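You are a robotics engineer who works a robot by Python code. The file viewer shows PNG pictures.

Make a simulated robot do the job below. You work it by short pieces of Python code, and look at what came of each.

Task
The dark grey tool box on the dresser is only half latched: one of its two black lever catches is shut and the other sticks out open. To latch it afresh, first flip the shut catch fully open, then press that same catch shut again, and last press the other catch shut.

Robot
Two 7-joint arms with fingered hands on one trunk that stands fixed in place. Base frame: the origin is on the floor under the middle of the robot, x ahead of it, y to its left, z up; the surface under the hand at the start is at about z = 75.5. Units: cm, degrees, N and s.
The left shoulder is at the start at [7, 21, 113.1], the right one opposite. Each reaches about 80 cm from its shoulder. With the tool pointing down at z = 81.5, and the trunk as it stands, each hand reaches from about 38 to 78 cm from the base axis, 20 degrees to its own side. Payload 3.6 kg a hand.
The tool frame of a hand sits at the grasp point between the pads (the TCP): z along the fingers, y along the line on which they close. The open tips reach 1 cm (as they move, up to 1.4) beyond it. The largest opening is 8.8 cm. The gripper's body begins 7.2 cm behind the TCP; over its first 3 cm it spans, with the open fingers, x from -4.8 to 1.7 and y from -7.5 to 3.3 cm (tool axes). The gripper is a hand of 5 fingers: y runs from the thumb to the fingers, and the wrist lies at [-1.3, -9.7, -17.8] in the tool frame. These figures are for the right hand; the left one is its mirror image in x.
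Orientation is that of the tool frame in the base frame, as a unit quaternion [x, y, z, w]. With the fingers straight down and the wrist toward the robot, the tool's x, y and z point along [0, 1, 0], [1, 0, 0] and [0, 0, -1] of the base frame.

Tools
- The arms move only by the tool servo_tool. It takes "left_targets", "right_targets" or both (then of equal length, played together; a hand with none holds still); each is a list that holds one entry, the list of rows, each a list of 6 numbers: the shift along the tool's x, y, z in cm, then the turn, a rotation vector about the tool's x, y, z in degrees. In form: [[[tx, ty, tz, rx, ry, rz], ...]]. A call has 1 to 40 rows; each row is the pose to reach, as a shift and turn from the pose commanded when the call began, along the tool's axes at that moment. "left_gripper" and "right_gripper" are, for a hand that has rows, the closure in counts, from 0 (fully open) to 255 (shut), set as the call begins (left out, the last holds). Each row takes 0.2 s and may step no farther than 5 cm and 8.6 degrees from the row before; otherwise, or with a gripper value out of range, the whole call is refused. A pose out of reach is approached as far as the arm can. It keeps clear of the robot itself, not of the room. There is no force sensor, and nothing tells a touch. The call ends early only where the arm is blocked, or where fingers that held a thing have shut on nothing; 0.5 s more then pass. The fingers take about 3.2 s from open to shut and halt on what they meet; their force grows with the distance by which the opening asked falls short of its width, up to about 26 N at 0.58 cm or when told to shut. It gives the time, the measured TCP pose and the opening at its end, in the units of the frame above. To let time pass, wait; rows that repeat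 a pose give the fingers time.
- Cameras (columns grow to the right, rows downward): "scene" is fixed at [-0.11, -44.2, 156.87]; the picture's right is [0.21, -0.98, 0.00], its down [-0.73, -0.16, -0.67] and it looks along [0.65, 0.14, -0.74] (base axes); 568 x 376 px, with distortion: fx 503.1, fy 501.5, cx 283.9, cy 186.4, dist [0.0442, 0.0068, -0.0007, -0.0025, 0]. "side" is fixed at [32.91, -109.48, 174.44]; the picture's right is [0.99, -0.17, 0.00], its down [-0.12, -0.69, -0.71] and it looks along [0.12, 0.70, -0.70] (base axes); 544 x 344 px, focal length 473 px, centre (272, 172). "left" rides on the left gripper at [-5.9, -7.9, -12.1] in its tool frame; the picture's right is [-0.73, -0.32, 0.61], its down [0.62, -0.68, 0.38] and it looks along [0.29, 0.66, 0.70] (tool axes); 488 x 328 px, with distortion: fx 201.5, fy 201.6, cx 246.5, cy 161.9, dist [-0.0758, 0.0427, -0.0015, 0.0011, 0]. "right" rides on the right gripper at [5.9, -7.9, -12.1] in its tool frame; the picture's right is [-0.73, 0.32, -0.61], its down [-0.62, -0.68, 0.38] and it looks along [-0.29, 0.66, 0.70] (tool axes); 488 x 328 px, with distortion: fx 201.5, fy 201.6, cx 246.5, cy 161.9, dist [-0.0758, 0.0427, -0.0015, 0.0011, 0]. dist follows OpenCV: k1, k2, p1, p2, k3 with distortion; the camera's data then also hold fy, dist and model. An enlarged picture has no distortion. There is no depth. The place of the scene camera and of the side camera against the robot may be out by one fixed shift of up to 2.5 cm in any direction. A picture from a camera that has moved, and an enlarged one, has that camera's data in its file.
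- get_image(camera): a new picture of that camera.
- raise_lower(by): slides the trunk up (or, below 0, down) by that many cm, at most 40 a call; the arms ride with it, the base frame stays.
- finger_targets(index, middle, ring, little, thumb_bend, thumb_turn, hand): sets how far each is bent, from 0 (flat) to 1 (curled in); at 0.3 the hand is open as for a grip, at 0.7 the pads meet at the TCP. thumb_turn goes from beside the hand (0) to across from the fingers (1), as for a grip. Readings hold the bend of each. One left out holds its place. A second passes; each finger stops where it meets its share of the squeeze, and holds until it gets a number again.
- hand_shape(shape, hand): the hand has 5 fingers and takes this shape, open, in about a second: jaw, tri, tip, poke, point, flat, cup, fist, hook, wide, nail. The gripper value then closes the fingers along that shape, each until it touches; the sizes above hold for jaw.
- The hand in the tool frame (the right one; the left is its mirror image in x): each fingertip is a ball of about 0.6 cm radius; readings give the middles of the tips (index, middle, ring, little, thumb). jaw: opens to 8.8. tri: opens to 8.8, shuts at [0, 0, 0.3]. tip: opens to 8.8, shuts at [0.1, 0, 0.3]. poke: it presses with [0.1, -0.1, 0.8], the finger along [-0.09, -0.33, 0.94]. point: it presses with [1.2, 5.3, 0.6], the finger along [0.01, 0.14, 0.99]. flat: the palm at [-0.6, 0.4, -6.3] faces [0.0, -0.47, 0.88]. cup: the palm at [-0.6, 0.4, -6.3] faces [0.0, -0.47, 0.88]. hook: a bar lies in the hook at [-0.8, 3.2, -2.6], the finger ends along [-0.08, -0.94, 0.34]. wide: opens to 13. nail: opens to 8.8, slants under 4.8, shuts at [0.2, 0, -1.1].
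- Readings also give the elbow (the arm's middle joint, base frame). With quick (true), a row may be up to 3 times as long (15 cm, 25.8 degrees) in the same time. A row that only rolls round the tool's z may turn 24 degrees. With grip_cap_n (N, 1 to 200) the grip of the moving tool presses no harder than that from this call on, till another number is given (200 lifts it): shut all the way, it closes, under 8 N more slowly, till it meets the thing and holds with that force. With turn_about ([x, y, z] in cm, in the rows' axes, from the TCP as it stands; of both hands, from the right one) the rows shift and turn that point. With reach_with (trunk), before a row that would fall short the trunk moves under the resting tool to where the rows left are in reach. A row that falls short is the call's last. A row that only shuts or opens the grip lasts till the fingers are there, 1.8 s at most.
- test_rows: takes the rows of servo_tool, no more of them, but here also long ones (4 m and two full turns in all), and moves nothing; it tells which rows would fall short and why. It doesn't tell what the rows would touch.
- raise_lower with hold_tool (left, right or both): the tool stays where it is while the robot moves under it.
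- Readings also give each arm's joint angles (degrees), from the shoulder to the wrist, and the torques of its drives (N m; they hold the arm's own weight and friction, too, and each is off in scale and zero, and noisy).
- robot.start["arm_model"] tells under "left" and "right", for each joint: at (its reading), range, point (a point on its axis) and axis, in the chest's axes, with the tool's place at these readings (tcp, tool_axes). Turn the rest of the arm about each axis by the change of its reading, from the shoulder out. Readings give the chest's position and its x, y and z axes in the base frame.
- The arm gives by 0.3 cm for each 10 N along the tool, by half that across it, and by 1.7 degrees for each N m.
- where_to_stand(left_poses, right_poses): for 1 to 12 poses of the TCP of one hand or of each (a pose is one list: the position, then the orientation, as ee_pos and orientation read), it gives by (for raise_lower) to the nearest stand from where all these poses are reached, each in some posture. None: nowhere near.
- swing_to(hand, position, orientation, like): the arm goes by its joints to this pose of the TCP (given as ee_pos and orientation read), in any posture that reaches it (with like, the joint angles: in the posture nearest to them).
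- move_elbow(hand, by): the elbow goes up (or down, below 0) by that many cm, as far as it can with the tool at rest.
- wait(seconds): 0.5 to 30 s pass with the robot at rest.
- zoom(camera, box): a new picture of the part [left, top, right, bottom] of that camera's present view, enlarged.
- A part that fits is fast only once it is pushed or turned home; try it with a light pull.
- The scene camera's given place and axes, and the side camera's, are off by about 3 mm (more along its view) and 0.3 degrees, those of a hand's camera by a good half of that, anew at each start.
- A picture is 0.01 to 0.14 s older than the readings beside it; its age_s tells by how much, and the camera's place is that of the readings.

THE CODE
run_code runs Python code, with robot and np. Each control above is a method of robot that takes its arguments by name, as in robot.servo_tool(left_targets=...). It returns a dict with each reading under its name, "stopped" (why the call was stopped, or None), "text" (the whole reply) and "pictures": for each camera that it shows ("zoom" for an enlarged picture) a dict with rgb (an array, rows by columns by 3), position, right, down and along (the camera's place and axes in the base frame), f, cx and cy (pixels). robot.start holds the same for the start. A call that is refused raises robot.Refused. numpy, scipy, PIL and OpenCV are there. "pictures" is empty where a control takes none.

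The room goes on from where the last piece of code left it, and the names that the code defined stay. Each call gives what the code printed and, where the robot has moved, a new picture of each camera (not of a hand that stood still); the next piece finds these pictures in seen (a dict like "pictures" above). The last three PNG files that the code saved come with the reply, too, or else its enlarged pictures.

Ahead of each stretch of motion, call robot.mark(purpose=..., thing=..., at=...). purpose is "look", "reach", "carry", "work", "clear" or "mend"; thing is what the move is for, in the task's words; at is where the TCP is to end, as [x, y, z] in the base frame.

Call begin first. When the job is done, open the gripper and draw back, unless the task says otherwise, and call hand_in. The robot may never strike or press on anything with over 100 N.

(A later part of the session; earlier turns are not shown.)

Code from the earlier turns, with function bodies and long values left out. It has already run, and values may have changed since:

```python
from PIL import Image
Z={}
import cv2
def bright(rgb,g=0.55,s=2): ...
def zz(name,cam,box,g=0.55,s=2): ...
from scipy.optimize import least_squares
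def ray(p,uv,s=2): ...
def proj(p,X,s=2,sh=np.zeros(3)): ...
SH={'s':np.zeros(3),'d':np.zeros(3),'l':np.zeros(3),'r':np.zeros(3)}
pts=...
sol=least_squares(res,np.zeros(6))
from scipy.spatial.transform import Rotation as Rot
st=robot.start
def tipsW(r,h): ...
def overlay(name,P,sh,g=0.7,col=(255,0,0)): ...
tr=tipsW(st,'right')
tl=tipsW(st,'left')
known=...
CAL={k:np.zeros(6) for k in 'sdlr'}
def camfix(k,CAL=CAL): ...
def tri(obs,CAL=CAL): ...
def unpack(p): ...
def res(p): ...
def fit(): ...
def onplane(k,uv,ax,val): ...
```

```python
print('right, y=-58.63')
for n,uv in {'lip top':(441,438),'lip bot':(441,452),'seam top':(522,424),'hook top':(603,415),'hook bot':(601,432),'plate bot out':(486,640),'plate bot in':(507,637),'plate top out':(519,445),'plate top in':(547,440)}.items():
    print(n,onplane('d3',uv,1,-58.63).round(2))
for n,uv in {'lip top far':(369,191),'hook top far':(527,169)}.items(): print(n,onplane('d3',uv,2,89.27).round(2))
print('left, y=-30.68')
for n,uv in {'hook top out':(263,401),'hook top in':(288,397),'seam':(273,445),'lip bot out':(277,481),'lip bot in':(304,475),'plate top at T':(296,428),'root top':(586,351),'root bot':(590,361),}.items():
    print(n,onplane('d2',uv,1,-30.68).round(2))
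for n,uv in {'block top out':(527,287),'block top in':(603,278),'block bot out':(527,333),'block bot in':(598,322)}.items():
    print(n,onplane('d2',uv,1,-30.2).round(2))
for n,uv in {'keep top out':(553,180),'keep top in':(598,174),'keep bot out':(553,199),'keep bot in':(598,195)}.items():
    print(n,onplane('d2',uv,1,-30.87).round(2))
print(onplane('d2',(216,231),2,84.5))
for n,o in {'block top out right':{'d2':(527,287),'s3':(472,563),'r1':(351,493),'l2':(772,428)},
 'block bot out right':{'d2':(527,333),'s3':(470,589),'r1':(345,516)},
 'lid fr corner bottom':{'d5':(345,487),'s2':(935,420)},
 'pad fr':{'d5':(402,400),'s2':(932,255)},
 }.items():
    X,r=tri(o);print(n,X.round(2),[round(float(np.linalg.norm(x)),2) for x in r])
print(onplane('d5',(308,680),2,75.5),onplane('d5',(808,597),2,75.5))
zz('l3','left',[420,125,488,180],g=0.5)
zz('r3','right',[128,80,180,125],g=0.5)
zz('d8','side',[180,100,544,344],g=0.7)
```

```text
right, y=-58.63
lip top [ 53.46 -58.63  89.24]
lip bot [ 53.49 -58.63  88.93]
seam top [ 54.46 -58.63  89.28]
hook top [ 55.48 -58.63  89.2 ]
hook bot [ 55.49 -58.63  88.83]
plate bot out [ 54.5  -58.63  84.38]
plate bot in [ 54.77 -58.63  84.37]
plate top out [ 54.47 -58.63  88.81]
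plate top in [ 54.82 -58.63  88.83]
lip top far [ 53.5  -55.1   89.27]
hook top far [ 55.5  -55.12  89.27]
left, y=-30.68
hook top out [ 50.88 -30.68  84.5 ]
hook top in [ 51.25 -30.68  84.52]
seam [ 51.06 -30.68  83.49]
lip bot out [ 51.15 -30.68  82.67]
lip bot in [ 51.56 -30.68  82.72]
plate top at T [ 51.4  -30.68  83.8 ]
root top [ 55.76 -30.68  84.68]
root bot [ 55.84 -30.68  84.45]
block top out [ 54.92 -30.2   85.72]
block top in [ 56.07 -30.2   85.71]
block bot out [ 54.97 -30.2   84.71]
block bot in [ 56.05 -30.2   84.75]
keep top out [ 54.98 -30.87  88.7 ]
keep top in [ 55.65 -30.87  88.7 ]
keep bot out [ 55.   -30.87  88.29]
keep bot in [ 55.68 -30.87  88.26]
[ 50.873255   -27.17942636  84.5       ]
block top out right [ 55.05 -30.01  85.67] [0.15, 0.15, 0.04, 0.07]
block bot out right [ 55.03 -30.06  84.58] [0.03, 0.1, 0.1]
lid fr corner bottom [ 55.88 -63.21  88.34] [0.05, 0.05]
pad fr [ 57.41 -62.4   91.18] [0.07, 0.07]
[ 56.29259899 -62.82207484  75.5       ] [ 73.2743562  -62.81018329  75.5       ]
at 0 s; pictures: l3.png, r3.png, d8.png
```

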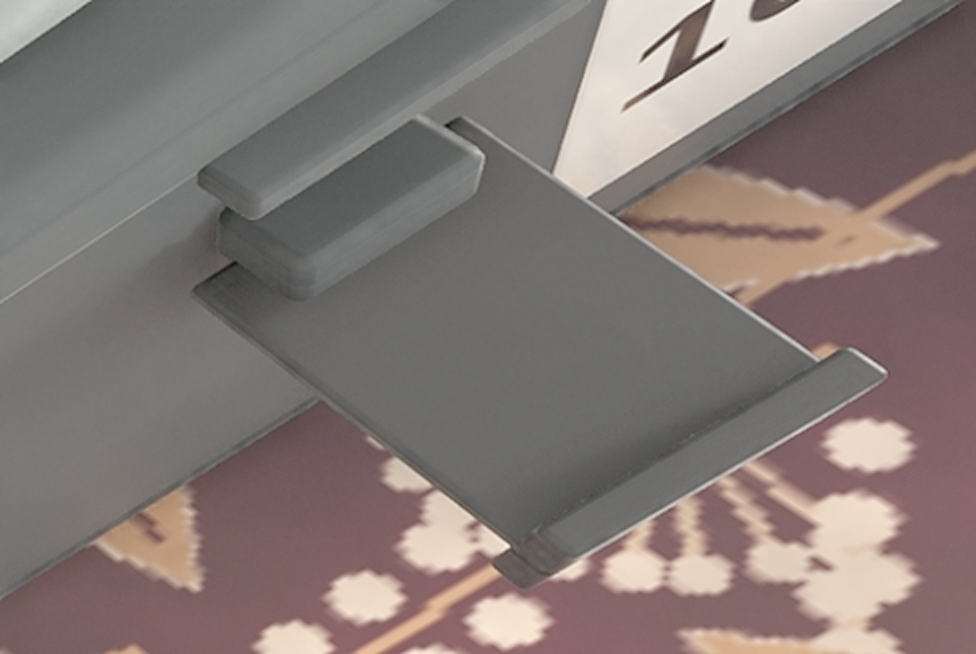

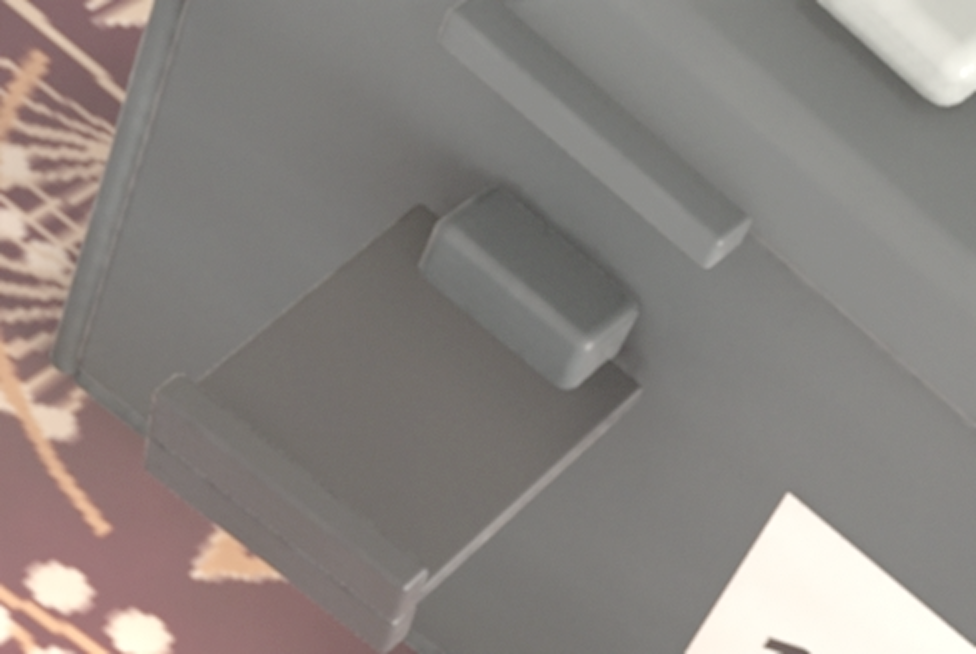

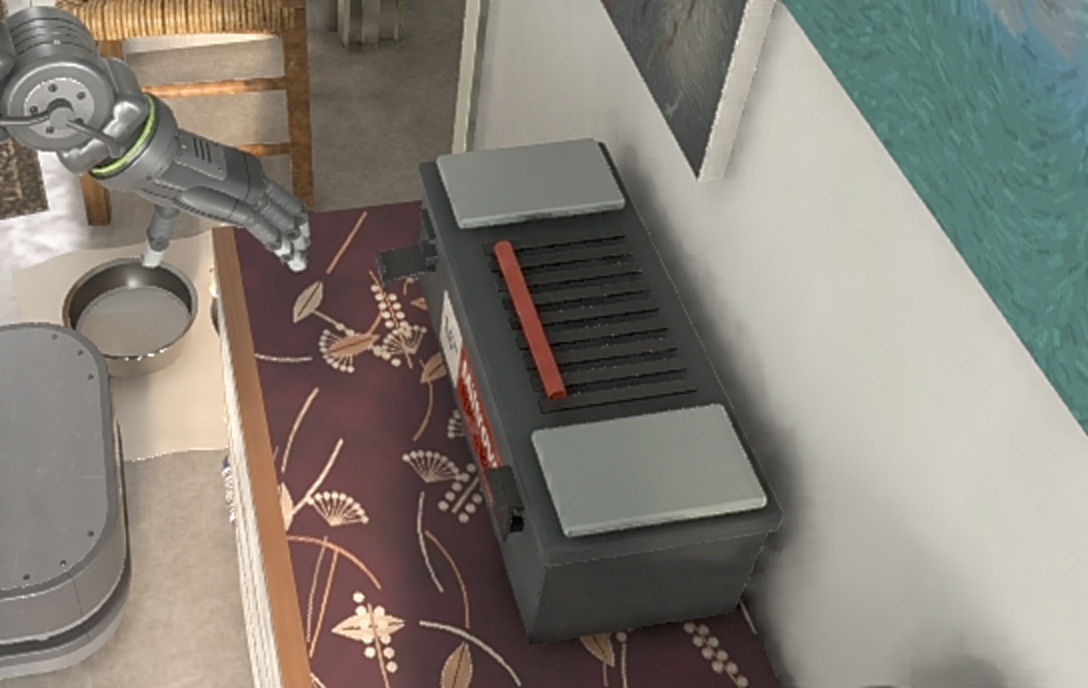

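```python
from scipy.spatial.transform import Slerp
R0=Rot.from_matrix(np.array([[0,1,0],[1,0,0],[0,0,-1]],float).T)
def ori(phi,yaw=0,roll=0): return Rot.from_euler('z',yaw,degrees=True)*Rot.from_euler('x',roll,degrees=True)*Rot.from_euler('y',-phi,degrees=True)*R0
cmd={'p':np.array(st['right_ee_pos'],float),'R':Rot.from_quat(st['right_orientation'])}
TIP=np.array([1.2,5.22,0.0])
def pose(tip,R): return (np.array(tip,float)-R.apply(TIP),R)
def rows(P):
    return [list(map(float,np.r_[cmd['R'].inv().apply(p-cmd['p']),(cmd['R'].inv()*R).as_rotvec(degrees=True)])) for p,R in P]
HG=np.array([55.12,84.92]);YR=-56.87;YL=-28.93
def lev(pt,th,y):
    t=np.radians(th);c,s=np.cos(t),np.sin(t)
    return np.array([HG[0]+c*pt[0]-s*pt[1],y,HG[1]+s*pt[0]+c*pt[1]])
print(onplane('d6',(458,322),2,75.5),onplane('d8',(300,686),2,75.5))
for yaw in (0,-15,15):
  for phi in (30,45):
    R=ori(phi,yaw);R2=ori(45,yaw)
    P=[pose([54,YR,92],R),pose([54,YR,89.8],R),pose([51,YR,85],R2),pose([49.5,YR,83],R2),pose([51.3,YR,82],R2),pose([53,YR,89],R2),pose([47,-45,86],R2),pose([48,YL,82],R2),pose([51.3,YL,82],R2),pose([53,YL,89],R2)]
    r=robot.test_rows(right_targets=[rows(P)]);print(yaw,phi,r['text'])
```

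```text
[ 36.8679873  -13.05011594  75.5       ] [ 38.03360289 -63.03119791  75.5       ]
0 30 right hand would fall short: row 2, 3, 4, 5, 6, 7, 8, 9, 10 (row 2: joint 3, 5 at its end (1 is at the shoulder); short by 0.9 cm and 0.0 degrees; another posture of the arm reaches the last pose; with reach_with the robot looks for a place from which the rows are in reach)
right fingertips at the last pose, as now bent (base frame): [[52.8, -29.6, 88.8], [53.0, -31.0, 88.8], [52.7, -32.4, 89.0], [51.5, -33.7, 90.0], [45.8, -30.1, 81.9]]
0 45 every row is in reach
right fingertips at the last pose, as now bent (base frame): [[52.8, -29.6, 88.8], [53.0, -31.0, 88.8], [52.7, -32.4, 89.0], [51.5, -33.7, 90.0], [45.8, -30.1, 81.9]]
-15 30 every row is in reach
right fingertips at the last pose, as now bent (base frame): [[52.6, -29.5, 88.8], [52.4, -30.9, 88.8], [51.8, -32.2, 89.0], [50.3, -33.1, 90.0], [45.7, -28.2, 81.9]]
-15 45 every row is in reach
right fingertips at the last pose, as now bent (base frame): [[52.6, -29.5, 88.8], [52.4, -30.9, 88.8], [51.8, -32.2, 89.0], [50.3, -33.1, 90.0], [45.7, -28.2, 81.9]]
15 30 right hand would fall short: row 1, 2, 3, 4, 5, 6, 7, 8, 9, 10 (row 1: joint 3, 5 at its end (1 is at the shoulder); short by 1.7 cm and 2.0 degrees; another posture of the arm reaches the last pose; with reach_with the robot looks for a place from which the rows are in reach)
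right fingertips at the last pose, as now bent (base frame): [[53.0, -29.6, 88.8], [53.5, -30.9, 88.8], [53.7, -32.3, 89.0], [52.8, -33.9, 90.0], [46.3, -31.9, 81.9]]
15 45 right hand would fall short: row 1, 2, 3, 4, 5, 6, 7, 8, 9, 10 (row 1: joint 3, 5 at its end (1 is at the shoulder); short by 4.7 cm and 8.0 degrees; another posture of the arm reaches the last pose; with reach_with the robot looks for a place from which the rows are in reach)
right fingertips at the last pose, as now bent (base frame): [[53.0, -29.6, 88.8], [53.5, -30.9, 88.8], [53.7, -32.3, 89.0], [52.8, -33.9, 90.0], [46.3, -31.9, 81.9]]
at 0 s; pictures: scene, side
```

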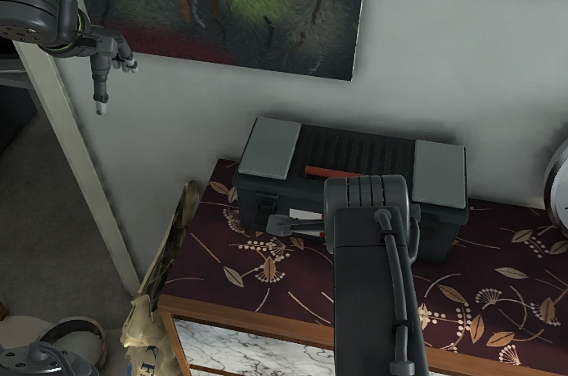

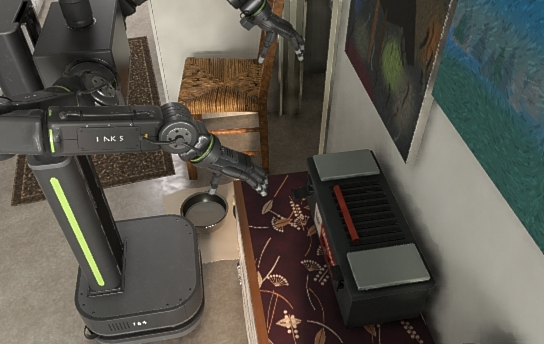

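```python
M=st['arm_model']['right']
CP=np.array(st['chest position']);CA=np.array(st['chest axes']).T
def fk(q,full=False):
    T=np.eye(4);pts_=[]
    for i in range(7):
        a=np.array(M['axis'][i]);a/=np.linalg.norm(a);p=np.array(M['point'][i])
        pts_.append(CP+CA@(T[:3,:3]@p+T[:3,3]))
        Ri=Rot.from_rotvec(a*np.radians(q[i]-M['at'][i])).as_matrix()
        Ti=np.eye(4);Ti[:3,:3]=Ri;Ti[:3,3]=p-Ri@p;T=T@Ti
    p=CP+CA@(T[:3,:3]@np.array(M['tcp'])+T[:3,3]);R=Rot.from_matrix(CA@T[:3,:3]@np.array(M['tool_axes']).T)
    return (p,R,np.array(pts_)) if full else (p,R)
lo,hi=np.array(M['range']).T
def ik(P,q0):
    def f(q):
        p,R=fk(q);return np.r_[p-P[0],0.3*(R*P[1].inv()).as_rotvec(degrees=True),0.02*(q-q0)]
    s=least_squares(f,np.clip(q0,lo+1e-3,hi-1e-3),bounds=(lo,hi));return s.x,np.linalg.norm(s.fun[:6])
def line(A,B,n):
    S=Slerp([0,1],Rot.concatenate([A[1],B[1]]))
    return [(A[0]+(B[0]-A[0])*t,S(t)) for t in np.arange(1,n+1)/n]
print(fk(np.array(M['at']))[0])
for yaw in (-15,-25):
  for phi in (30,45):
    R=ori(phi,yaw);R2=ori(45,yaw);R3=ori(45,0)
    P=[pose([54,YR,92],R),pose([54,YR,89.8],R),pose([51,YR,85],R2),pose([51.3,YR,82],R2),pose([53,YR,89],R2),pose([48,YL,82],R3),pose([53,YL,89],R3)]
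    q=np.array(M['at']);A=(cmd['p'],cmd['R']);print(yaw,phi)
    for B in P:
        for X in line(A,B,8): q,e=ik(X,q)
        A=B;J=fk(q,True)[2];print('  ',q.round(0),round(e,2),J[3].round(0),J[5].round(0),(B[0]+B[1].apply([5.9,-7.9,-12.1])).round(0))
```

```text
[ 35.668346 -43.830825 105.101758]
-15 30
   [ 73.  97. -99.  99.  -2. -16.  97.] 0.39 [  6. -52. 113.] [ 33. -54. 100.] [ 38. -48.  96.]
   [  78.   95. -108.   97.  -21.  -17.  116.] 0.03 [  7. -52. 112.] [ 32. -54.  98.] [ 38. -48.  94.]
   [  71.   87. -124.   90.  -66.  -47.  165.] 0.02 [ 10. -51. 110.] [ 28. -53.  87.] [ 35. -48.  84.]
   [  67.   81. -126.   84.  -65.  -52.  169.] 0.0 [ 13. -51. 109.] [ 28. -53.  84.] [ 35. -48.  81.]
   [  76.   90. -119.   93.  -63.  -39.  159.] 0.01 [  9. -52. 111.] [ 30. -53.  91.] [ 37. -48.  88.]
   [  63.   71. -126.  118.  -57.  -72.  134.] 0.02 [ 17. -49. 106.] [ 25. -31.  84.] [ 30. -24.  81.]
   [  74.   76. -121.  123.  -45.  -61.  125.] 0.01 [ 16. -50. 109.] [ 30. -31.  91.] [ 35. -24.  88.]
-15 45
   [ 115.   96. -147.   97.  -53.  -29.  142.] 0.56 [  6. -52. 110.] [ 31. -53.  95.] [ 38. -48.  91.]
   [ 105.   90. -147.   93.  -61.  -37.  157.] 0.01 [  9. -52. 111.] [ 31. -53.  92.] [ 38. -48.  89.]
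   [  92.   85. -147.   90.  -64.  -49.  166.] 0.01 [ 11. -51. 111.] [ 28. -53.  87.] [ 35. -48.  84.]
   [  83.   78. -147.   84.  -62.  -56.  171.] 0.01 [ 15. -51. 110.] [ 28. -53.  84.] [ 35. -48.  81.]
   [  97.   90. -140.   93.  -63.  -39.  159.] 0.02 [  9. -52. 111.] [ 30. -53.  91.] [ 37. -48.  88.]
   [  77.   66. -144.  118.  -54.  -78.  139.] 0.02 [ 20. -48. 108.] [ 25. -31.  84.] [ 30. -24.  81.]
   [  91.   71. -141.  123.  -44.  -65.  131.] 0.01 [ 18. -49. 111.] [ 30. -31.  91.] [ 35. -24.  88.]
-25 30
   [ 56.  95. -83. 105.  -2. -32. 103.] 0.11 [  7. -52. 113.] [ 33. -50. 100.] [ 40. -45.  96.]
   [ 55.  93. -86. 103.  -9. -33. 110.] 0.01 [  8. -52. 113.] [ 33. -50.  98.] [ 40. -45.  94.]
   [ 46.  86. -96.  96. -48. -53. 148.] 0.02 [ 10. -51. 109.] [ 29. -49.  87.] [ 37. -45.  84.]
   [ 44.  81. -97.  90. -50. -55. 152.] 0.0 [ 12. -51. 107.] [ 29. -49.  84.] [ 37. -45.  81.]
   [ 50.  89. -93.  99. -43. -48. 141.] 0.01 [ 10. -52. 111.] [ 31. -49.  91.] [ 39. -45.  88.]
   [  41.   74. -101.  118.  -59.  -65.  130.] 0.01 [ 14. -50. 104.] [ 25. -31.  84.] [ 30. -24.  81.]
   [ 51.  77. -95. 123. -45. -56. 121.] 0.01 [ 14. -50. 107.] [ 30. -31.  91.] [ 35. -24.  88.]
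-25 45
   [  74.   91. -111.  102.  -37.  -44.  134.] 0.1 [  9. -52. 112.] [ 32. -49.  94.] [ 40. -45.  91.]
   [  72.   88. -113.   99.  -41.  -47.  140.] 0.0 [ 10. -52. 111.] [ 32. -49.  92.] [ 40. -45.  89.]
   [  66.   86. -118.   96.  -48.  -54.  150.] 0.01 [ 11. -51. 110.] [ 29. -49.  87.] [ 37. -45.  84.]
   [  63.   80. -119.   90.  -49.  -57.  154.] 0.0 [ 13. -51. 108.] [ 29. -49.  84.] [ 37. -45.  81.]
   [  71.   89. -114.   99.  -43.  -48.  142.] 0.01 [ 10. -52. 111.] [ 31. -49.  91.] [ 39. -45.  88.]
   [  59.   72. -122.  118.  -57.  -70.  133.] 0.01 [ 16. -49. 106.] [ 25. -31.  84.] [ 30. -24.  81.]
   [  70.   76. -116.  123.  -45.  -60.  124.] 0.01 [ 16. -50. 109.] [ 30. -31.  91.] [ 35. -24.  88.]
at 0 s; pictures: none, as the robot has not moved
```

```python
last={}
def go(P,**kw):
    global last
    r=robot.servo_tool(right_targets=[rows(P)],**kw);last=r
    cmd['p'],cmd['R']=P[-1]
    print('stopped',r['stopped'],'t',r['clock'])
    print('tcp',r['right_ee_pos'],'cmd',cmd['p'].round(2),'rot err',(Rot.from_quat(r['right_orientation'])*cmd['R'].inv()).as_rotvec(degrees=True).round(2))
    print('tip',tipsW(r,'right')[0].round(2),r['right_fingertips'][0],r['right_bend'])
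    print('q',r['right_joint angles'],'tau',r['right_joint torques'],'elbow',r['right_elbow'])
    if r['stopped'] or 'short' in r['text']: print(r['text'])
    return r
def ease(A,B,n):
    S=Slerp([0,1],Rot.concatenate([A[1],B[1]]))
    ts=np.arange(1,n+1)/n; ts=0.35*ts+0.65*(0.5-0.5*np.cos(np.pi*ts))
    return [(A[0]+(B[0]-A[0])*t,S(min(t,1))) for t in ts]
def here(): return (cmd['p'],cmd['R'])
RA=ori(28,-22)
robot.mark(purpose='reach',thing='the shut catch of the tool box',at=pose([54.1,YR,91.3],RA)[0].round(1).tolist())
r=robot.hand_shape(shape='point',hand='right')
print(r['right_fingertips'],r['right_bend'])
TIP=np.array(r['right_fingertips'][0])
P=ease(here(),pose([54.1,YR,91.3],RA),12)
t=robot.test_rows(right_targets=[rows(P)]);print(t['text'])
if 'every row' in t['text'] and np.linalg.norm(TIP-[1.2,5.2,0])<0.6:
    go(P)
    zz('d9','side',[290,230,380,295]);overlay('d9',[],0)
    Z['d9f']=camfix('d9');print(proj(Z['d9f'],tipsW(last,'right')))
    zz('r4','right',[180,100,320,220])
```

```text
[[1.2, 5.37, -0.06], [-0.77, -0.52, -4.6], [-2.09, -0.89, -4.94], [-3.19, -1.01, -5.13], [1.57, 2.93, -2.35]] [0.28, 0.98, 0.97, 0.96, 0.97, 0.6]
every row is in reach
right fingertips at the last pose, as now bent (base frame): [[54.0, -56.8, 91.5], [46.4, -55.9, 92.7], [45.5, -57.0, 92.8], [45.0, -57.9, 93.0], [51.2, -55.2, 92.3]]
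stopped None t 5.2
tcp [49.13, -56.14, 88.88] cmd [ 49.28 -56.22  88.73] rot err [ 0.1   0.39 -0.01]
tip [ 53.86 -56.69  91.44] [1.26, 5.26, -0.14] [0.29, 1.0, 1.0, 1.0, 0.98, 0.88]
q [57.5, 96.2, -84.4, 103.7, 0.0, -27.3, 100.2] tau [4.49, 8.09, 5.91, -0.14, -0.22, -0.01, -0.12] elbow [6.97, -51.9, 113.65]
[[538.25192937 384.17160298]
 [153.38276994 363.30613085]
 [119.02521068 404.15994831]
 [101.4806593  441.88540164]
 [371.88550319 327.04234012]]
at 5 s; pictures: scene, right, side, d9.png, r4.png
```

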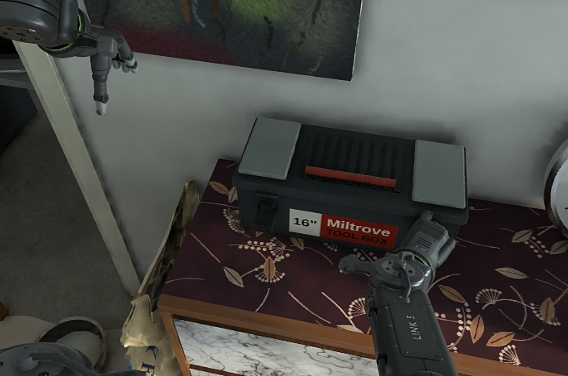

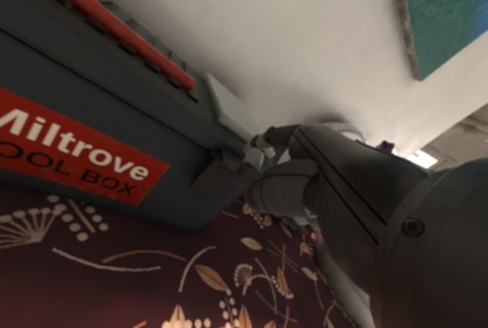

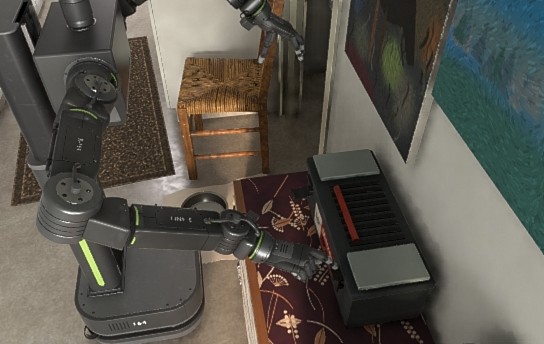

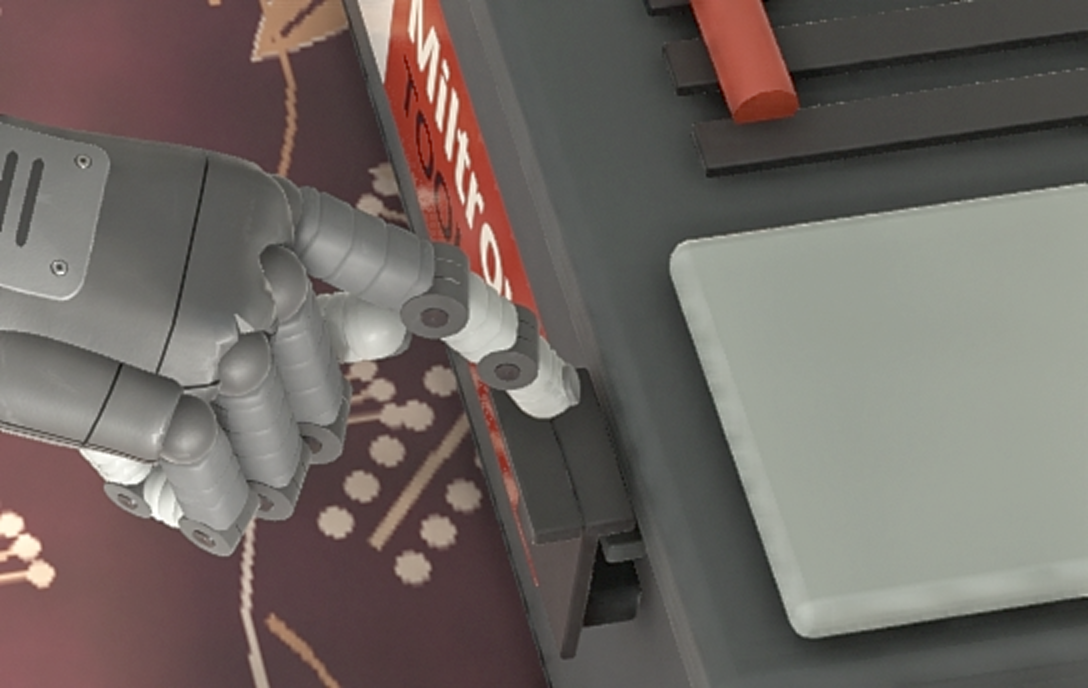

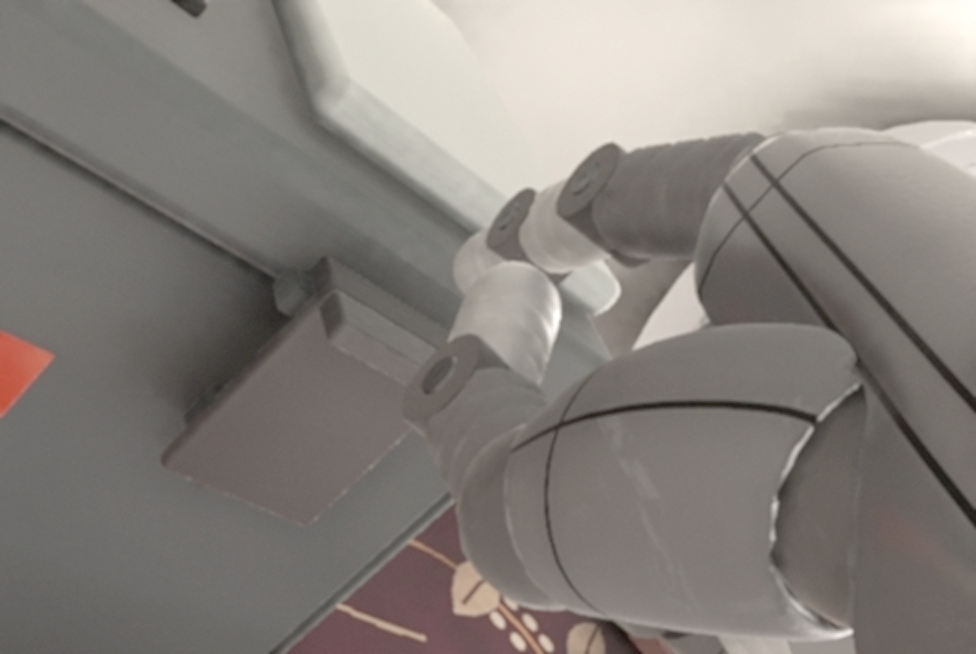

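```python
print(last['text'])
c=camfix('r4')
for n,X in {'lip top far':[53.5,-55.1,89.27],'hook top far':[55.5,-55.1,89.27],'plate bot far':[54.5,-55.1,84.4],'plate bot near':[54.5,-58.63,84.4],'idx':tipsW(last,'right')[0],'thumb':tipsW(last,'right')[4]}.items(): print(n,proj(c,X).round(0))
for n,o in {'lip top far':{'r4':(333,290),'d3':(369,191)},'hook top far':{'r4':(325,256),'d3':(527,169)},'plate bot near':{'r4':(307,526),'d3':(486,640),'s2':(630,566)}}.items():
    X,r=tri(o);print(n,X.round(2),[round(float(np.linalg.norm(x)),2) for x in r])
Rm=Rot.from_quat(last['right_orientation']);pm=np.array(last['right_ee_pos'])
def toolplane(k,uv,x):
    o,d=ray(camfix(k),uv);o=Rm.inv().apply(o-pm);d=Rm.inv().apply(d);return o+d*(x-o[0])/d[0]
print('thumb IP',toolplane('r4',(440,375),1.3),toolplane('r4',(440,375),1.0))
print('idx DIP',toolplane('d9',(507,371),0.7),toolplane('r4',(508,221),1.9))
print('idx PIP',toolplane('d9',(434,316),0.6),toolplane('r4',(588,181),2.0))
print('mid PIP',toolplane('d9',(316,443),-1.2))
```

```text
clock: 5.2
left_ee_pos: [51.4, -8.27, 111.43]
left_orientation: [0.708, 0.706, -0.001, -0.001]
left_finger_gap: 8.77
left_shape: jaw
left_bend: [0.3, 0.3, 0.3, 0.3, 0.3, 0.97]
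left_fingertips: [[-0.48, 4.91, 0.16], [0.93, 5.09, 0.39], [2.28, 5.0, 0.04], [3.57, 4.81, -1.53], [0.04, -5.0, 0.1]]
left_joint angles: [122.3, 5.9, -98.4, 87.7, 85.6, -80.9, 82.4]
left_joint torques: [12.28, 2.56, 4.45, -3.18, -0.51, 0.1, 0.0]
left_elbow: [33.45, 21.47, 129.07]
right_ee_pos: [49.13, -56.14, 88.88]
right_orientation: [0.805, 0.543, 0.133, 0.198]
right_finger_gap: 8.05
right_shape: point
right_bend: [0.29, 1.0, 1.0, 1.0, 0.98, 0.88]
right_fingertips: [[1.26, 5.26, -0.14], [-0.84, -0.53, -4.81], [-2.07, -0.81, -5.26], [-3.13, -0.83, -5.55], [1.4, 2.63, -2.31]]
right_joint angles: [57.5, 96.2, -84.4, 103.7, 0.0, -27.3, 100.2]
right_joint torques: [4.49, 8.09, 5.91, -0.14, -0.22, -0.01, -0.12]
right_elbow: [6.97, -51.9, 113.65]
right joints allow a turn about the tool's z of: [70.0, -120.0]
trunk travel left (down, up): [-66.7, 27.3]
chest position: [0.23, -0.14, 113.11]
chest axes: [[1.0, 0.0, -0.0022], [0.0, 1.0, 0.002], [0.0022, -0.002, 1.0]]
lip top far [327. 328.]
hook top far [307. 258.]
plate bot far [147. 469.]
plate bot near [295. 529.]
idx [477. 270.]
thumb [506. 316.]
lip top far [ 53.63 -55.05  89.61] [0.29, 0.29]
hook top far [ 55.43 -55.28  89.52] [0.01, 0.01]
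plate bot near [ 54.44 -58.7   84.59] [0.07, 0.05, 0.09]
thumb IP [ 1.3         2.33402206 -0.80810073] [ 1.          2.99125628 -0.05433294]
idx DIP [ 0.7         5.19226165 -1.37356753] [ 1.9         4.4453657  -2.07910618]
idx PIP [ 0.6         4.54245752 -3.41103878] [ 2.          3.5073092  -4.28294362]
mid PIP [-1.2         1.8546064  -2.28808117]
at 5 s; pictures: none, as the robot has not moved
```

```python
TIP=np.array([1.23,5.28,-0.1])
def look(n,boxs=[290,235,380,300],boxr=[170,90,330,220]):
    zz('d'+n,'side',boxs,g=0.6);zz('r'+n,'right',boxr,g=0.55)
P=[pose([54.25,YR,90.6],RA),pose([54.3,YR,89.9],RA),pose([54.25,YR,89.55],RA)]
for th in (4,8,13,18,24,30,36):
    P.append(pose(lev((-0.87+0.6*np.radians(th),4.58),th,YR),RA))
robot.mark(purpose='work',thing='the shut catch: flip it open',at=P[-1][0].round(1).tolist())
go(P);print(P[-1][0]+RA.apply(TIP))
look('10')
```

```text
stopped None t 7.8
tcp [47.1, -56.22, 86.1] cmd [ 47.29 -56.28  85.77] rot err [ 0.1  -0.45  0.04]
tip [ 51.71 -56.85  88.57] [1.15, 5.14, -0.03] [0.3, 1.0, 1.0, 1.0, 0.98, 0.88]
q [56.3, 96.8, -90.0, 104.2, -14.7, -28.2, 115.2] tau [3.48, 5.89, 4.45, -0.26, -0.24, 0.12, -0.12] elbow [6.53, -51.68, 113.39]
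[ 52.02909098 -56.87        88.33551448]
at 8 s; pictures: scene, right, side, d10.png, r10.png
```

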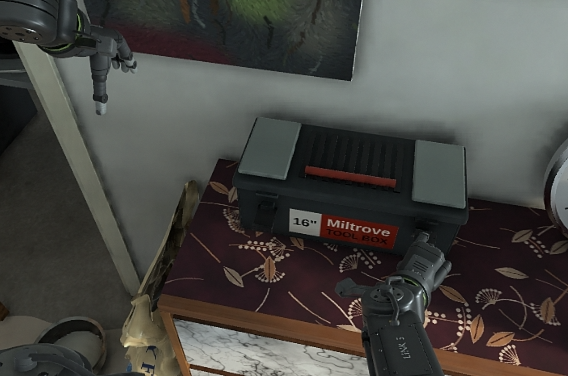

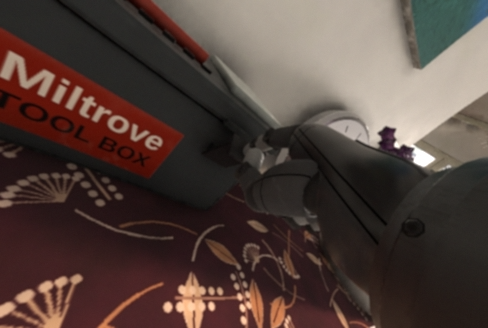

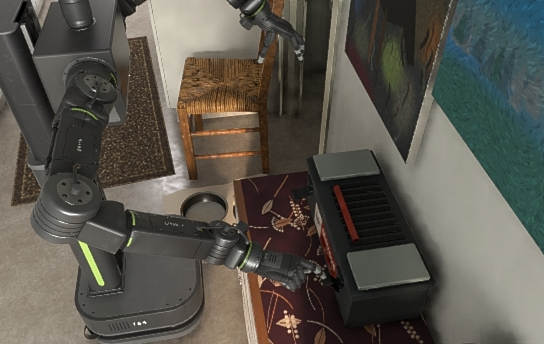

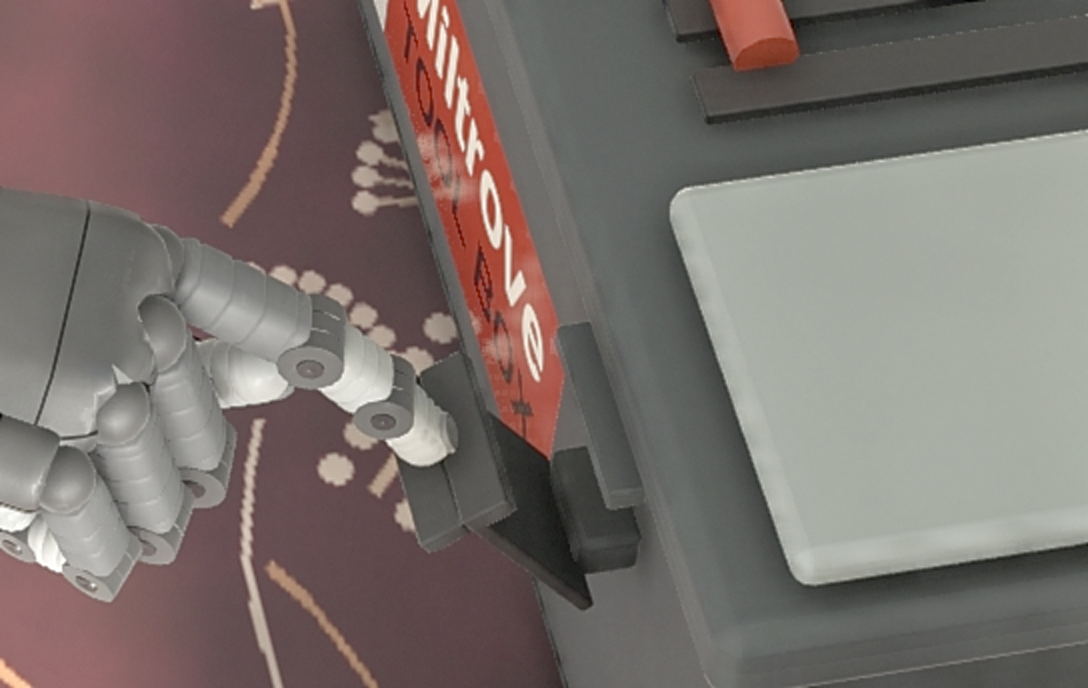

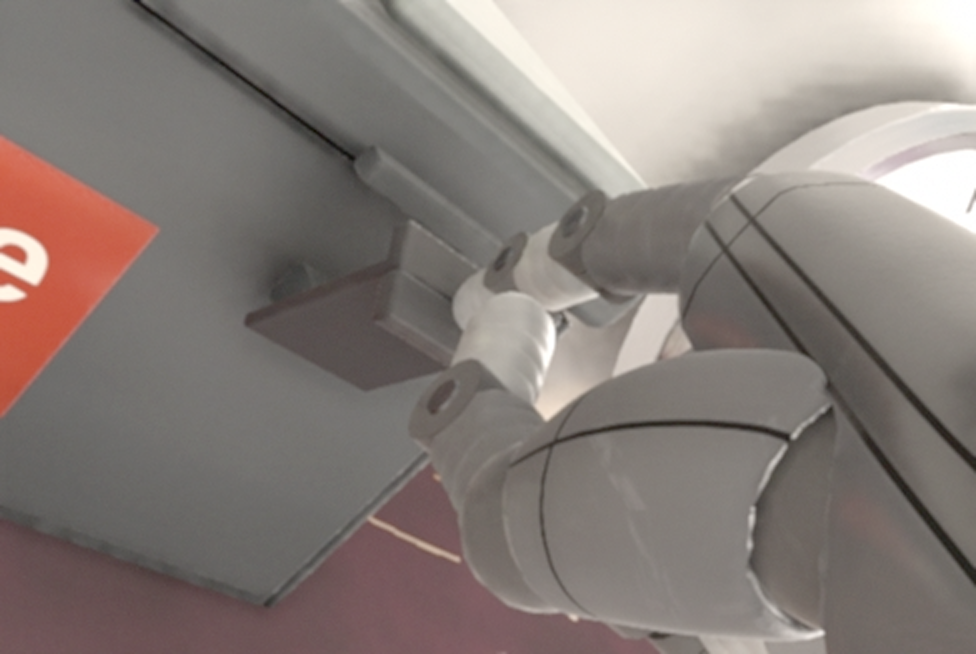

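```python
cl=np.array([[53.46,89.24],[55.48,89.22],[54.5,84.38],[54.77,84.37]])
now=np.array([onplane('d10',uv,1,-58.63)[[0,2]] for uv in [(419,543),(506,503),(585,610),(592,601)]])
print(now.round(2))
def rigid(a,b):
    def f(p):
        c,s=np.cos(np.radians(p[2])),np.sin(np.radians(p[2]));return (((a-p[:2])@np.array([[c,s],[-s,c]])+p[:2])-b).ravel()
    s=least_squares(f,[55,85,40]);return s.x.round(2),np.abs(s.fun).max().round(2)
print(rigid(cl,now))
print(rigid(cl,np.array([[51.15,82.62],[50.88,84.5],[55.84,84.42],[55.76,84.68]])))
print(proj(camfix('d10'),tipsW(last,'right')[0]), onplane('d10',(421,433),1,-56.85))
```

```text
[[51.29 87.62]
 [52.96 88.61]
 [55.02 84.07]
 [55.14 84.38]]
(array([55.08, 84.98, 35.07]), np.float64(0.08))
(array([55.14, 84.95, 99.68]), np.float64(0.06))
[421.34903054 436.09341871] [ 51.69402458 -56.85        88.69290033]
at 8 s; pictures: none, as the robot has not moved
```

```python
HG=np.array([55.12,84.94])
P=[]
for th in (42,50,59,68,77,86,94,100,104):
    phi=28+14*(th-36)/(104-36)
    P.append(pose(lev((-0.49+0.6*np.radians(th-36-(phi-28)),4.57),th,YR),ori(phi,-22)))
robot.mark(purpose='work',thing='the shut catch: flip it fully open',at=P[-1][0].round(1).tolist())
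go(P);print(P[-1][0]+P[-1][1].apply(TIP))
look('11',boxs=[280,245,370,310])
```

```text
stopped None t 10.3
tcp [46.39, -56.53, 80.5] cmd [ 46.63 -56.57  80.3 ] rot err [ 0.22 -0.19  0.17]
tip [ 50.36 -56.82  83.88] [1.22, 5.08, 0.04] [0.3, 1.0, 1.0, 1.0, 0.98, 0.88]
q [50.9, 87.8, -102.1, 95.6, -51.9, -48.6, 151.9] tau [5.0, 8.16, 4.73, -0.68, -0.17, -0.62, -0.12] elbow [9.81, -51.57, 110.16]
[ 50.66748665 -56.87        83.90766134]
at 10 s; pictures: scene, right, side, d11.png, r11.png
```

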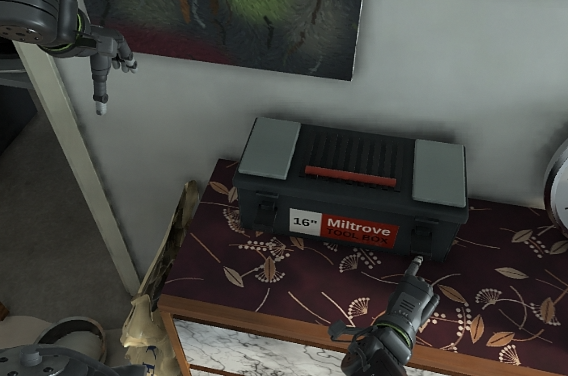

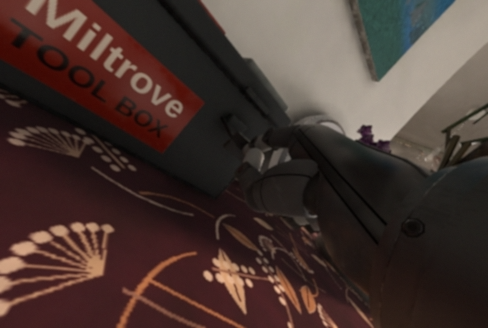

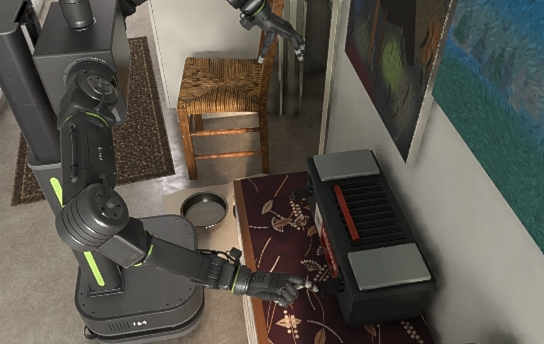

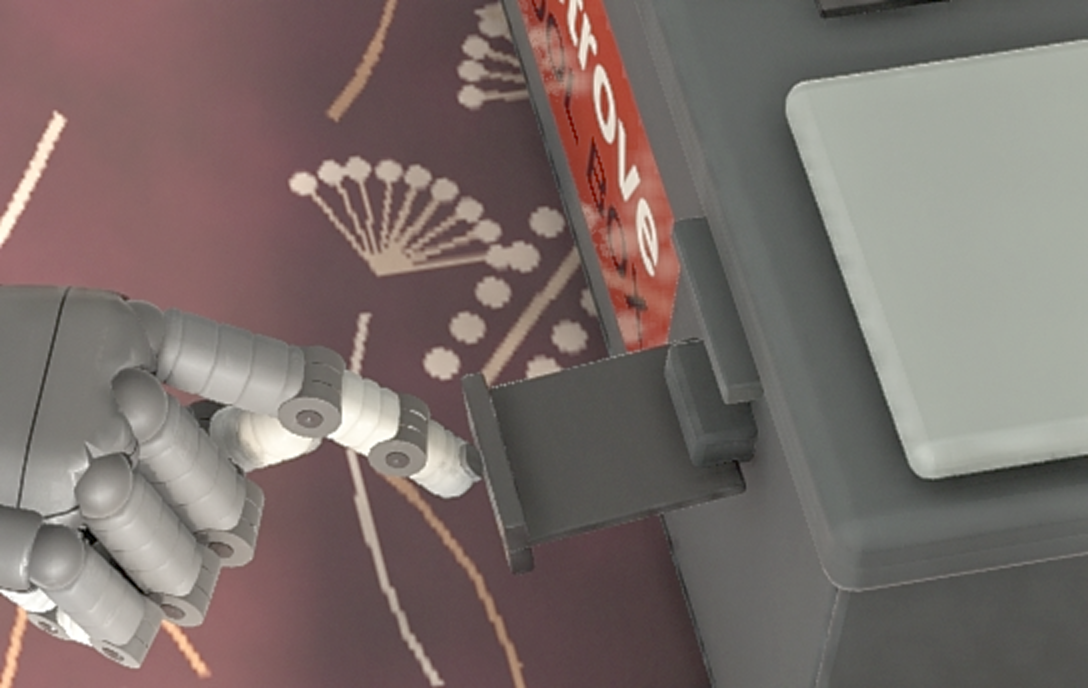

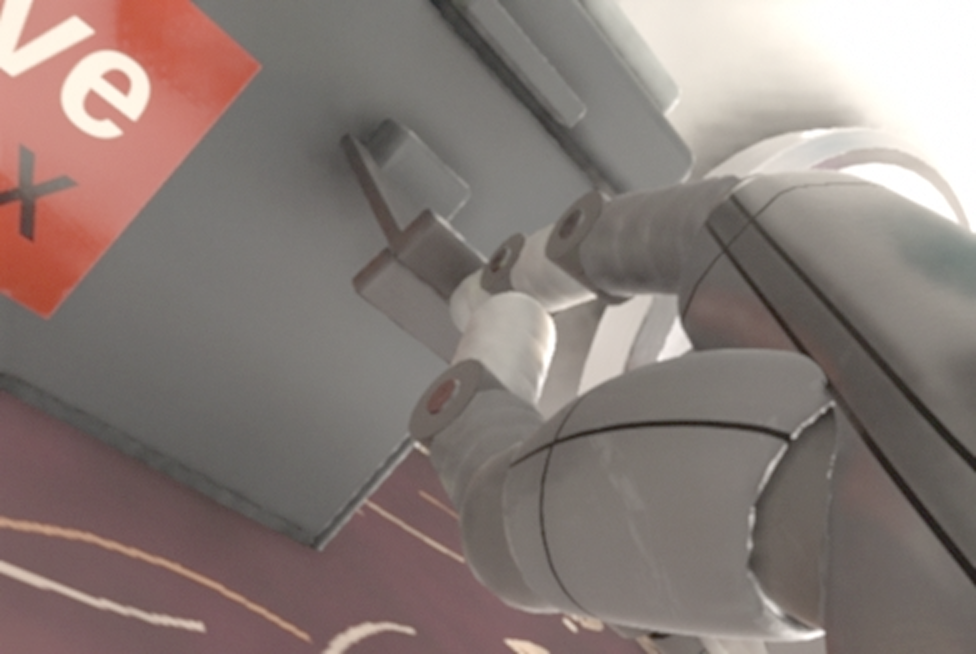

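```python
zz('d12','side',[305,265,355,300],g=0.5)
print(onplane('d11',(928,462),2,91.18),onplane('d10',(803,568),2,91.18),onplane('d5',(402,400),2,91.18))
now=np.array([onplane('d11',uv,1,-58.63)[[0,2]] for uv in [(513,573),(505,529),(746,489),(743,480)]])
print(now.round(2),rigid(cl,now))
def drawlever(name,th,yc,dx=0,g=0.5):
    im=bright(Z[name]['rgb'],g,2).copy();c=camfix(name)
    prof=np.array([[53.47,89.25],[55.48,89.25],[55.48,88.85],[54.79,88.85],[54.79,84.38],[54.49,84.38],[54.49,88.88],[53.47,88.88]])-HG
    for y in (yc-1.76,yc+1.76):
        uv=proj(c,np.array([lev(p,th,y)+[dx,0,0] for p in prof]))
        cv2.polylines(im,[uv.round().astype(np.int32)],True,(255,255,0),1)
    Image.fromarray(im).save(name+'.png')
drawlever('d12',100,YR)
```

```text
[ 57.81893773 -62.52789087  91.18      ] [ 57.4620425  -62.47061716  91.18      ] [ 57.47278406 -62.34650196  91.18      ]
[[51.44 82.44]
 [51.14 84.23]
 [56.15 84.33]
 [56.05 84.7 ]] (array([ 55.29,  85.02, 101.74]), np.float64(0.11))
at 10 s; pictures: d12.png
```

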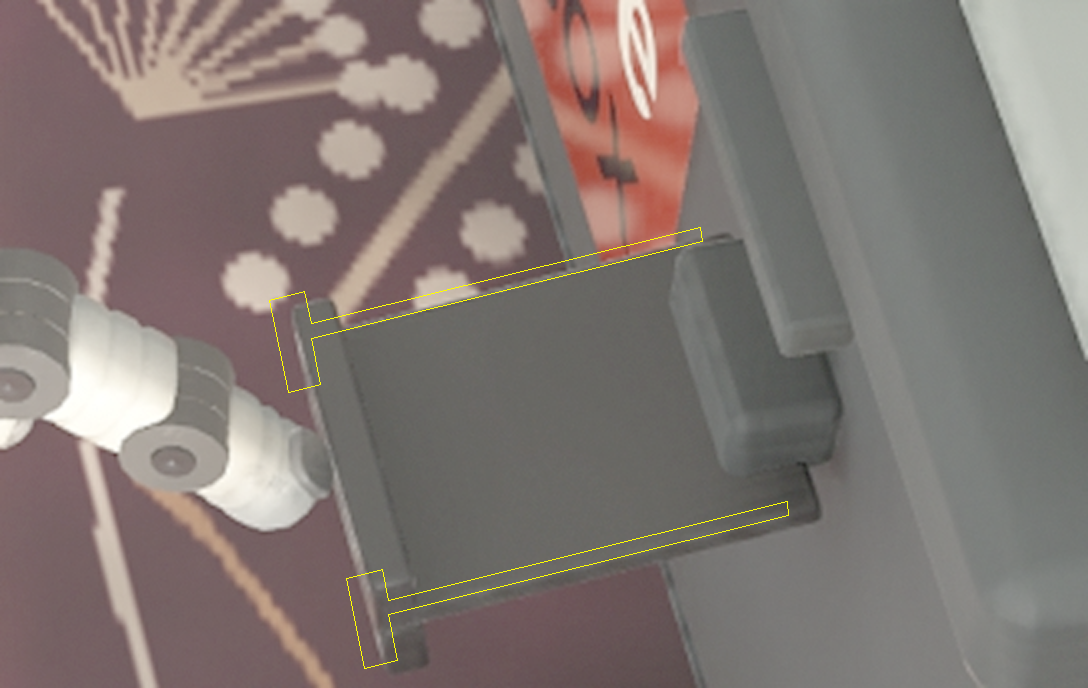

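```python
HG=np.array([55.40,84.94]);YR=-56.95
TIP=np.array([1.2,5.2,0.0]);OFF=np.array([-0.15,0.06,0.12])
RB=ori(42,-22)
def cpose(tip,R): return pose(np.array(tip)-OFF,R)
prof=np.array([[-1.65,4.31],[0.36,4.31],[0.36,3.91],[-0.33,3.91],[-0.33,-0.56],[-0.63,-0.56],[-0.63,3.94],[-1.65,3.94],[-1.65,4.31]])
dense=np.concatenate([np.linspace(a,b,25) for a,b in zip(prof[:-1],prof[1:])])
def clear(tip,R,th):
    J=np.array([TIP,[1.2,4.95,-1.6],[1.25,4.15,-3.7]])
    F=np.concatenate([np.linspace(J[0],J[1],12),np.linspace(J[1],J[2],12)])
    W=(R.apply(F-TIP)+tip)[:,[0,2]]
    L=np.array([lev(p,th,0)[[0,2]] for p in dense])
    return np.linalg.norm(W[:,None]-L[None],axis=2).min()-0.68
def under(y): return [lev((-1.65,4.31),100,y)+np.array([dx,0,dz]) for dx,dz in [(-1.45,1.15),(-1.45,0.3),(-1.05,-0.65),(-0.35,-1.2),(0.1,-1.35)]]
def lift(y):
    out=[]
    for th,c in [(101,(-0.1,-0.85)),(93,(-0.12,-0.82)),(83,(-0.16,-0.78)),(72,(-0.22,-0.73)),(60,(-0.3,-0.66)),(48,(-0.4,-0.56)),(36,(-0.48,-0.48)),(25,(-0.53,-0.42)),(16,(-0.58,-0.35)),(9,(-0.62,-0.28)),(3,(-0.65,-0.22))]:
        out.append(lev((-1.65,4.31),th,y)+np.array([c[0],0,c[1]]))
    out.append(lev((-1.65,4.31),0,y)+np.array([-0.52,0,-0.2]))
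    return out
print('now',(cmd['p']+cmd['R'].apply(TIP)+OFF).round(2))
for t in under(YR): print(t.round(2),round(clear(t,RB,100),2))
th=100
for t in lift(YR):
    while th>0 and clear(t,RB,th)<0: th-=0.5
    print(t.round(2),th,round(clear(t,RB,th),2))
print(robot.test_rows(right_targets=[rows([cpose(t,RB) for t in under(YR)+lift(YR)])])['text'])
print('camera',cpose(under(YR)[-1],RB)[0]+RB.apply([5.9,-7.9,-12.1]))
```

```text
now [ 50.51 -56.84  83.9 ]
[ 49.99 -56.95  83.72] 0.55
[ 49.99 -56.95  82.87] 0.7
[ 50.39 -56.95  81.92] 0.55
[ 51.09 -56.95  81.37] 0.45
[ 51.54 -56.95  81.22] 0.27
[ 51.38 -56.95  81.65] 100 0.05
[ 51.06 -56.95  82.25] 93.0 0.02
[ 50.76 -56.95  83.05] 83.0 0.01
[ 50.57 -56.95  83.97] 72.0 0.01
[ 50.54 -56.95  85.01] 60.0 0.02
[ 50.69 -56.95  86.04] 48.0 0.0
[ 51.05 -56.95  86.98] 35.5 0.03
[ 51.55 -56.95  87.73] 24.5 0.01
[ 52.05 -56.95  88.28] 15.5 0.01
[ 52.48 -56.95  88.66] 8.5 0.01
[ 52.88 -56.95  88.94] 2.5 0.02
[ 53.23 -56.95  89.05] 0.0 -0.16
every row is in reach
right fingertips at the last pose, as now bent (base frame): [[53.2, -56.9, 89.0], [45.6, -56.0, 88.8], [44.6, -57.0, 89.0], [44.1, -57.9, 89.3], [50.2, -55.5, 89.1]]
camera [ 36.91940554 -45.9723719   81.32308501]
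at 10 s; pictures: scene, side
```

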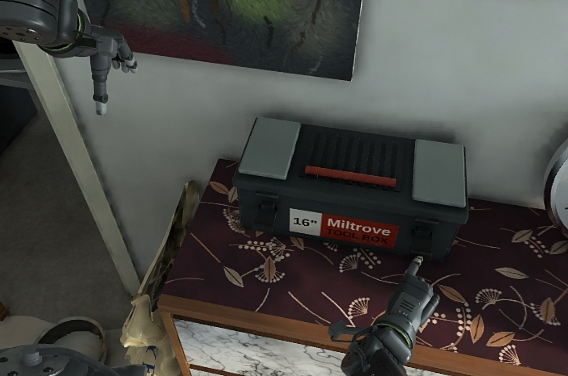

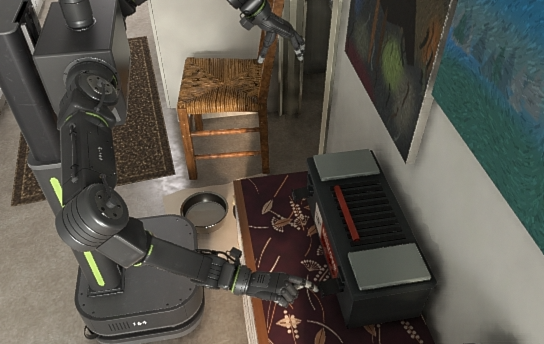

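```python
def under(y): return [lev((-1.65,4.31),100,y)+np.array([dx,0,dz]) for dx,dz in [(-1.5,1.15),(-1.5,0.25),(-1.1,-0.7),(-0.35,-1.3),(0.3,-1.5)]]
def lift(y):
    out=[]
    for th,c in [(101,(0.15,-1.05)),(93,(0.12,-1.02)),(83,(0.05,-0.96)),(72,(-0.06,-0.86)),(60,(-0.2,-0.74)),(48,(-0.34,-0.62)),(36,(-0.45,-0.51)),(25,(-0.53,-0.42)),(16,(-0.58,-0.35)),(9,(-0.62,-0.28)),(3,(-0.65,-0.22))]:
        out.append(lev((-1.65,4.31),th,y)+np.array([c[0],0,c[1]]))
    out.append(lev((-1.65,4.31),0,y)+np.array([-0.52,0,-0.2]))
    return out
P=[cpose(t,RB) for t in under(YR)]
robot.mark(purpose='reach',thing='the same catch: under its lip',at=P[-1][0].round(1).tolist())
go(P);print(under(YR)[-1])
look('13',boxs=[280,255,370,320]);drawlever('d13',100,YR,dx=0)
```

```text
stopped None t 11.8
tcp [47.61, -56.71, 77.69] cmd [ 47.86 -56.68  77.47] rot err [0.2  0.11 0.15]
tip [ 51.75 -57.06  81.16] [1.23, 5.27, 0.07] [0.29, 1.0, 1.0, 1.0, 0.98, 0.88]
q [48.9, 82.3, -102.4, 89.1, -53.0, -49.6, 154.9] tau [5.82, 8.53, 4.05, -0.58, -0.15, -0.64, -0.12] elbow [11.85, -51.08, 108.31]
[ 51.74199808 -56.95        81.06664356]
at 12 s; pictures: scene, right, side, r13.png, d13.png
```

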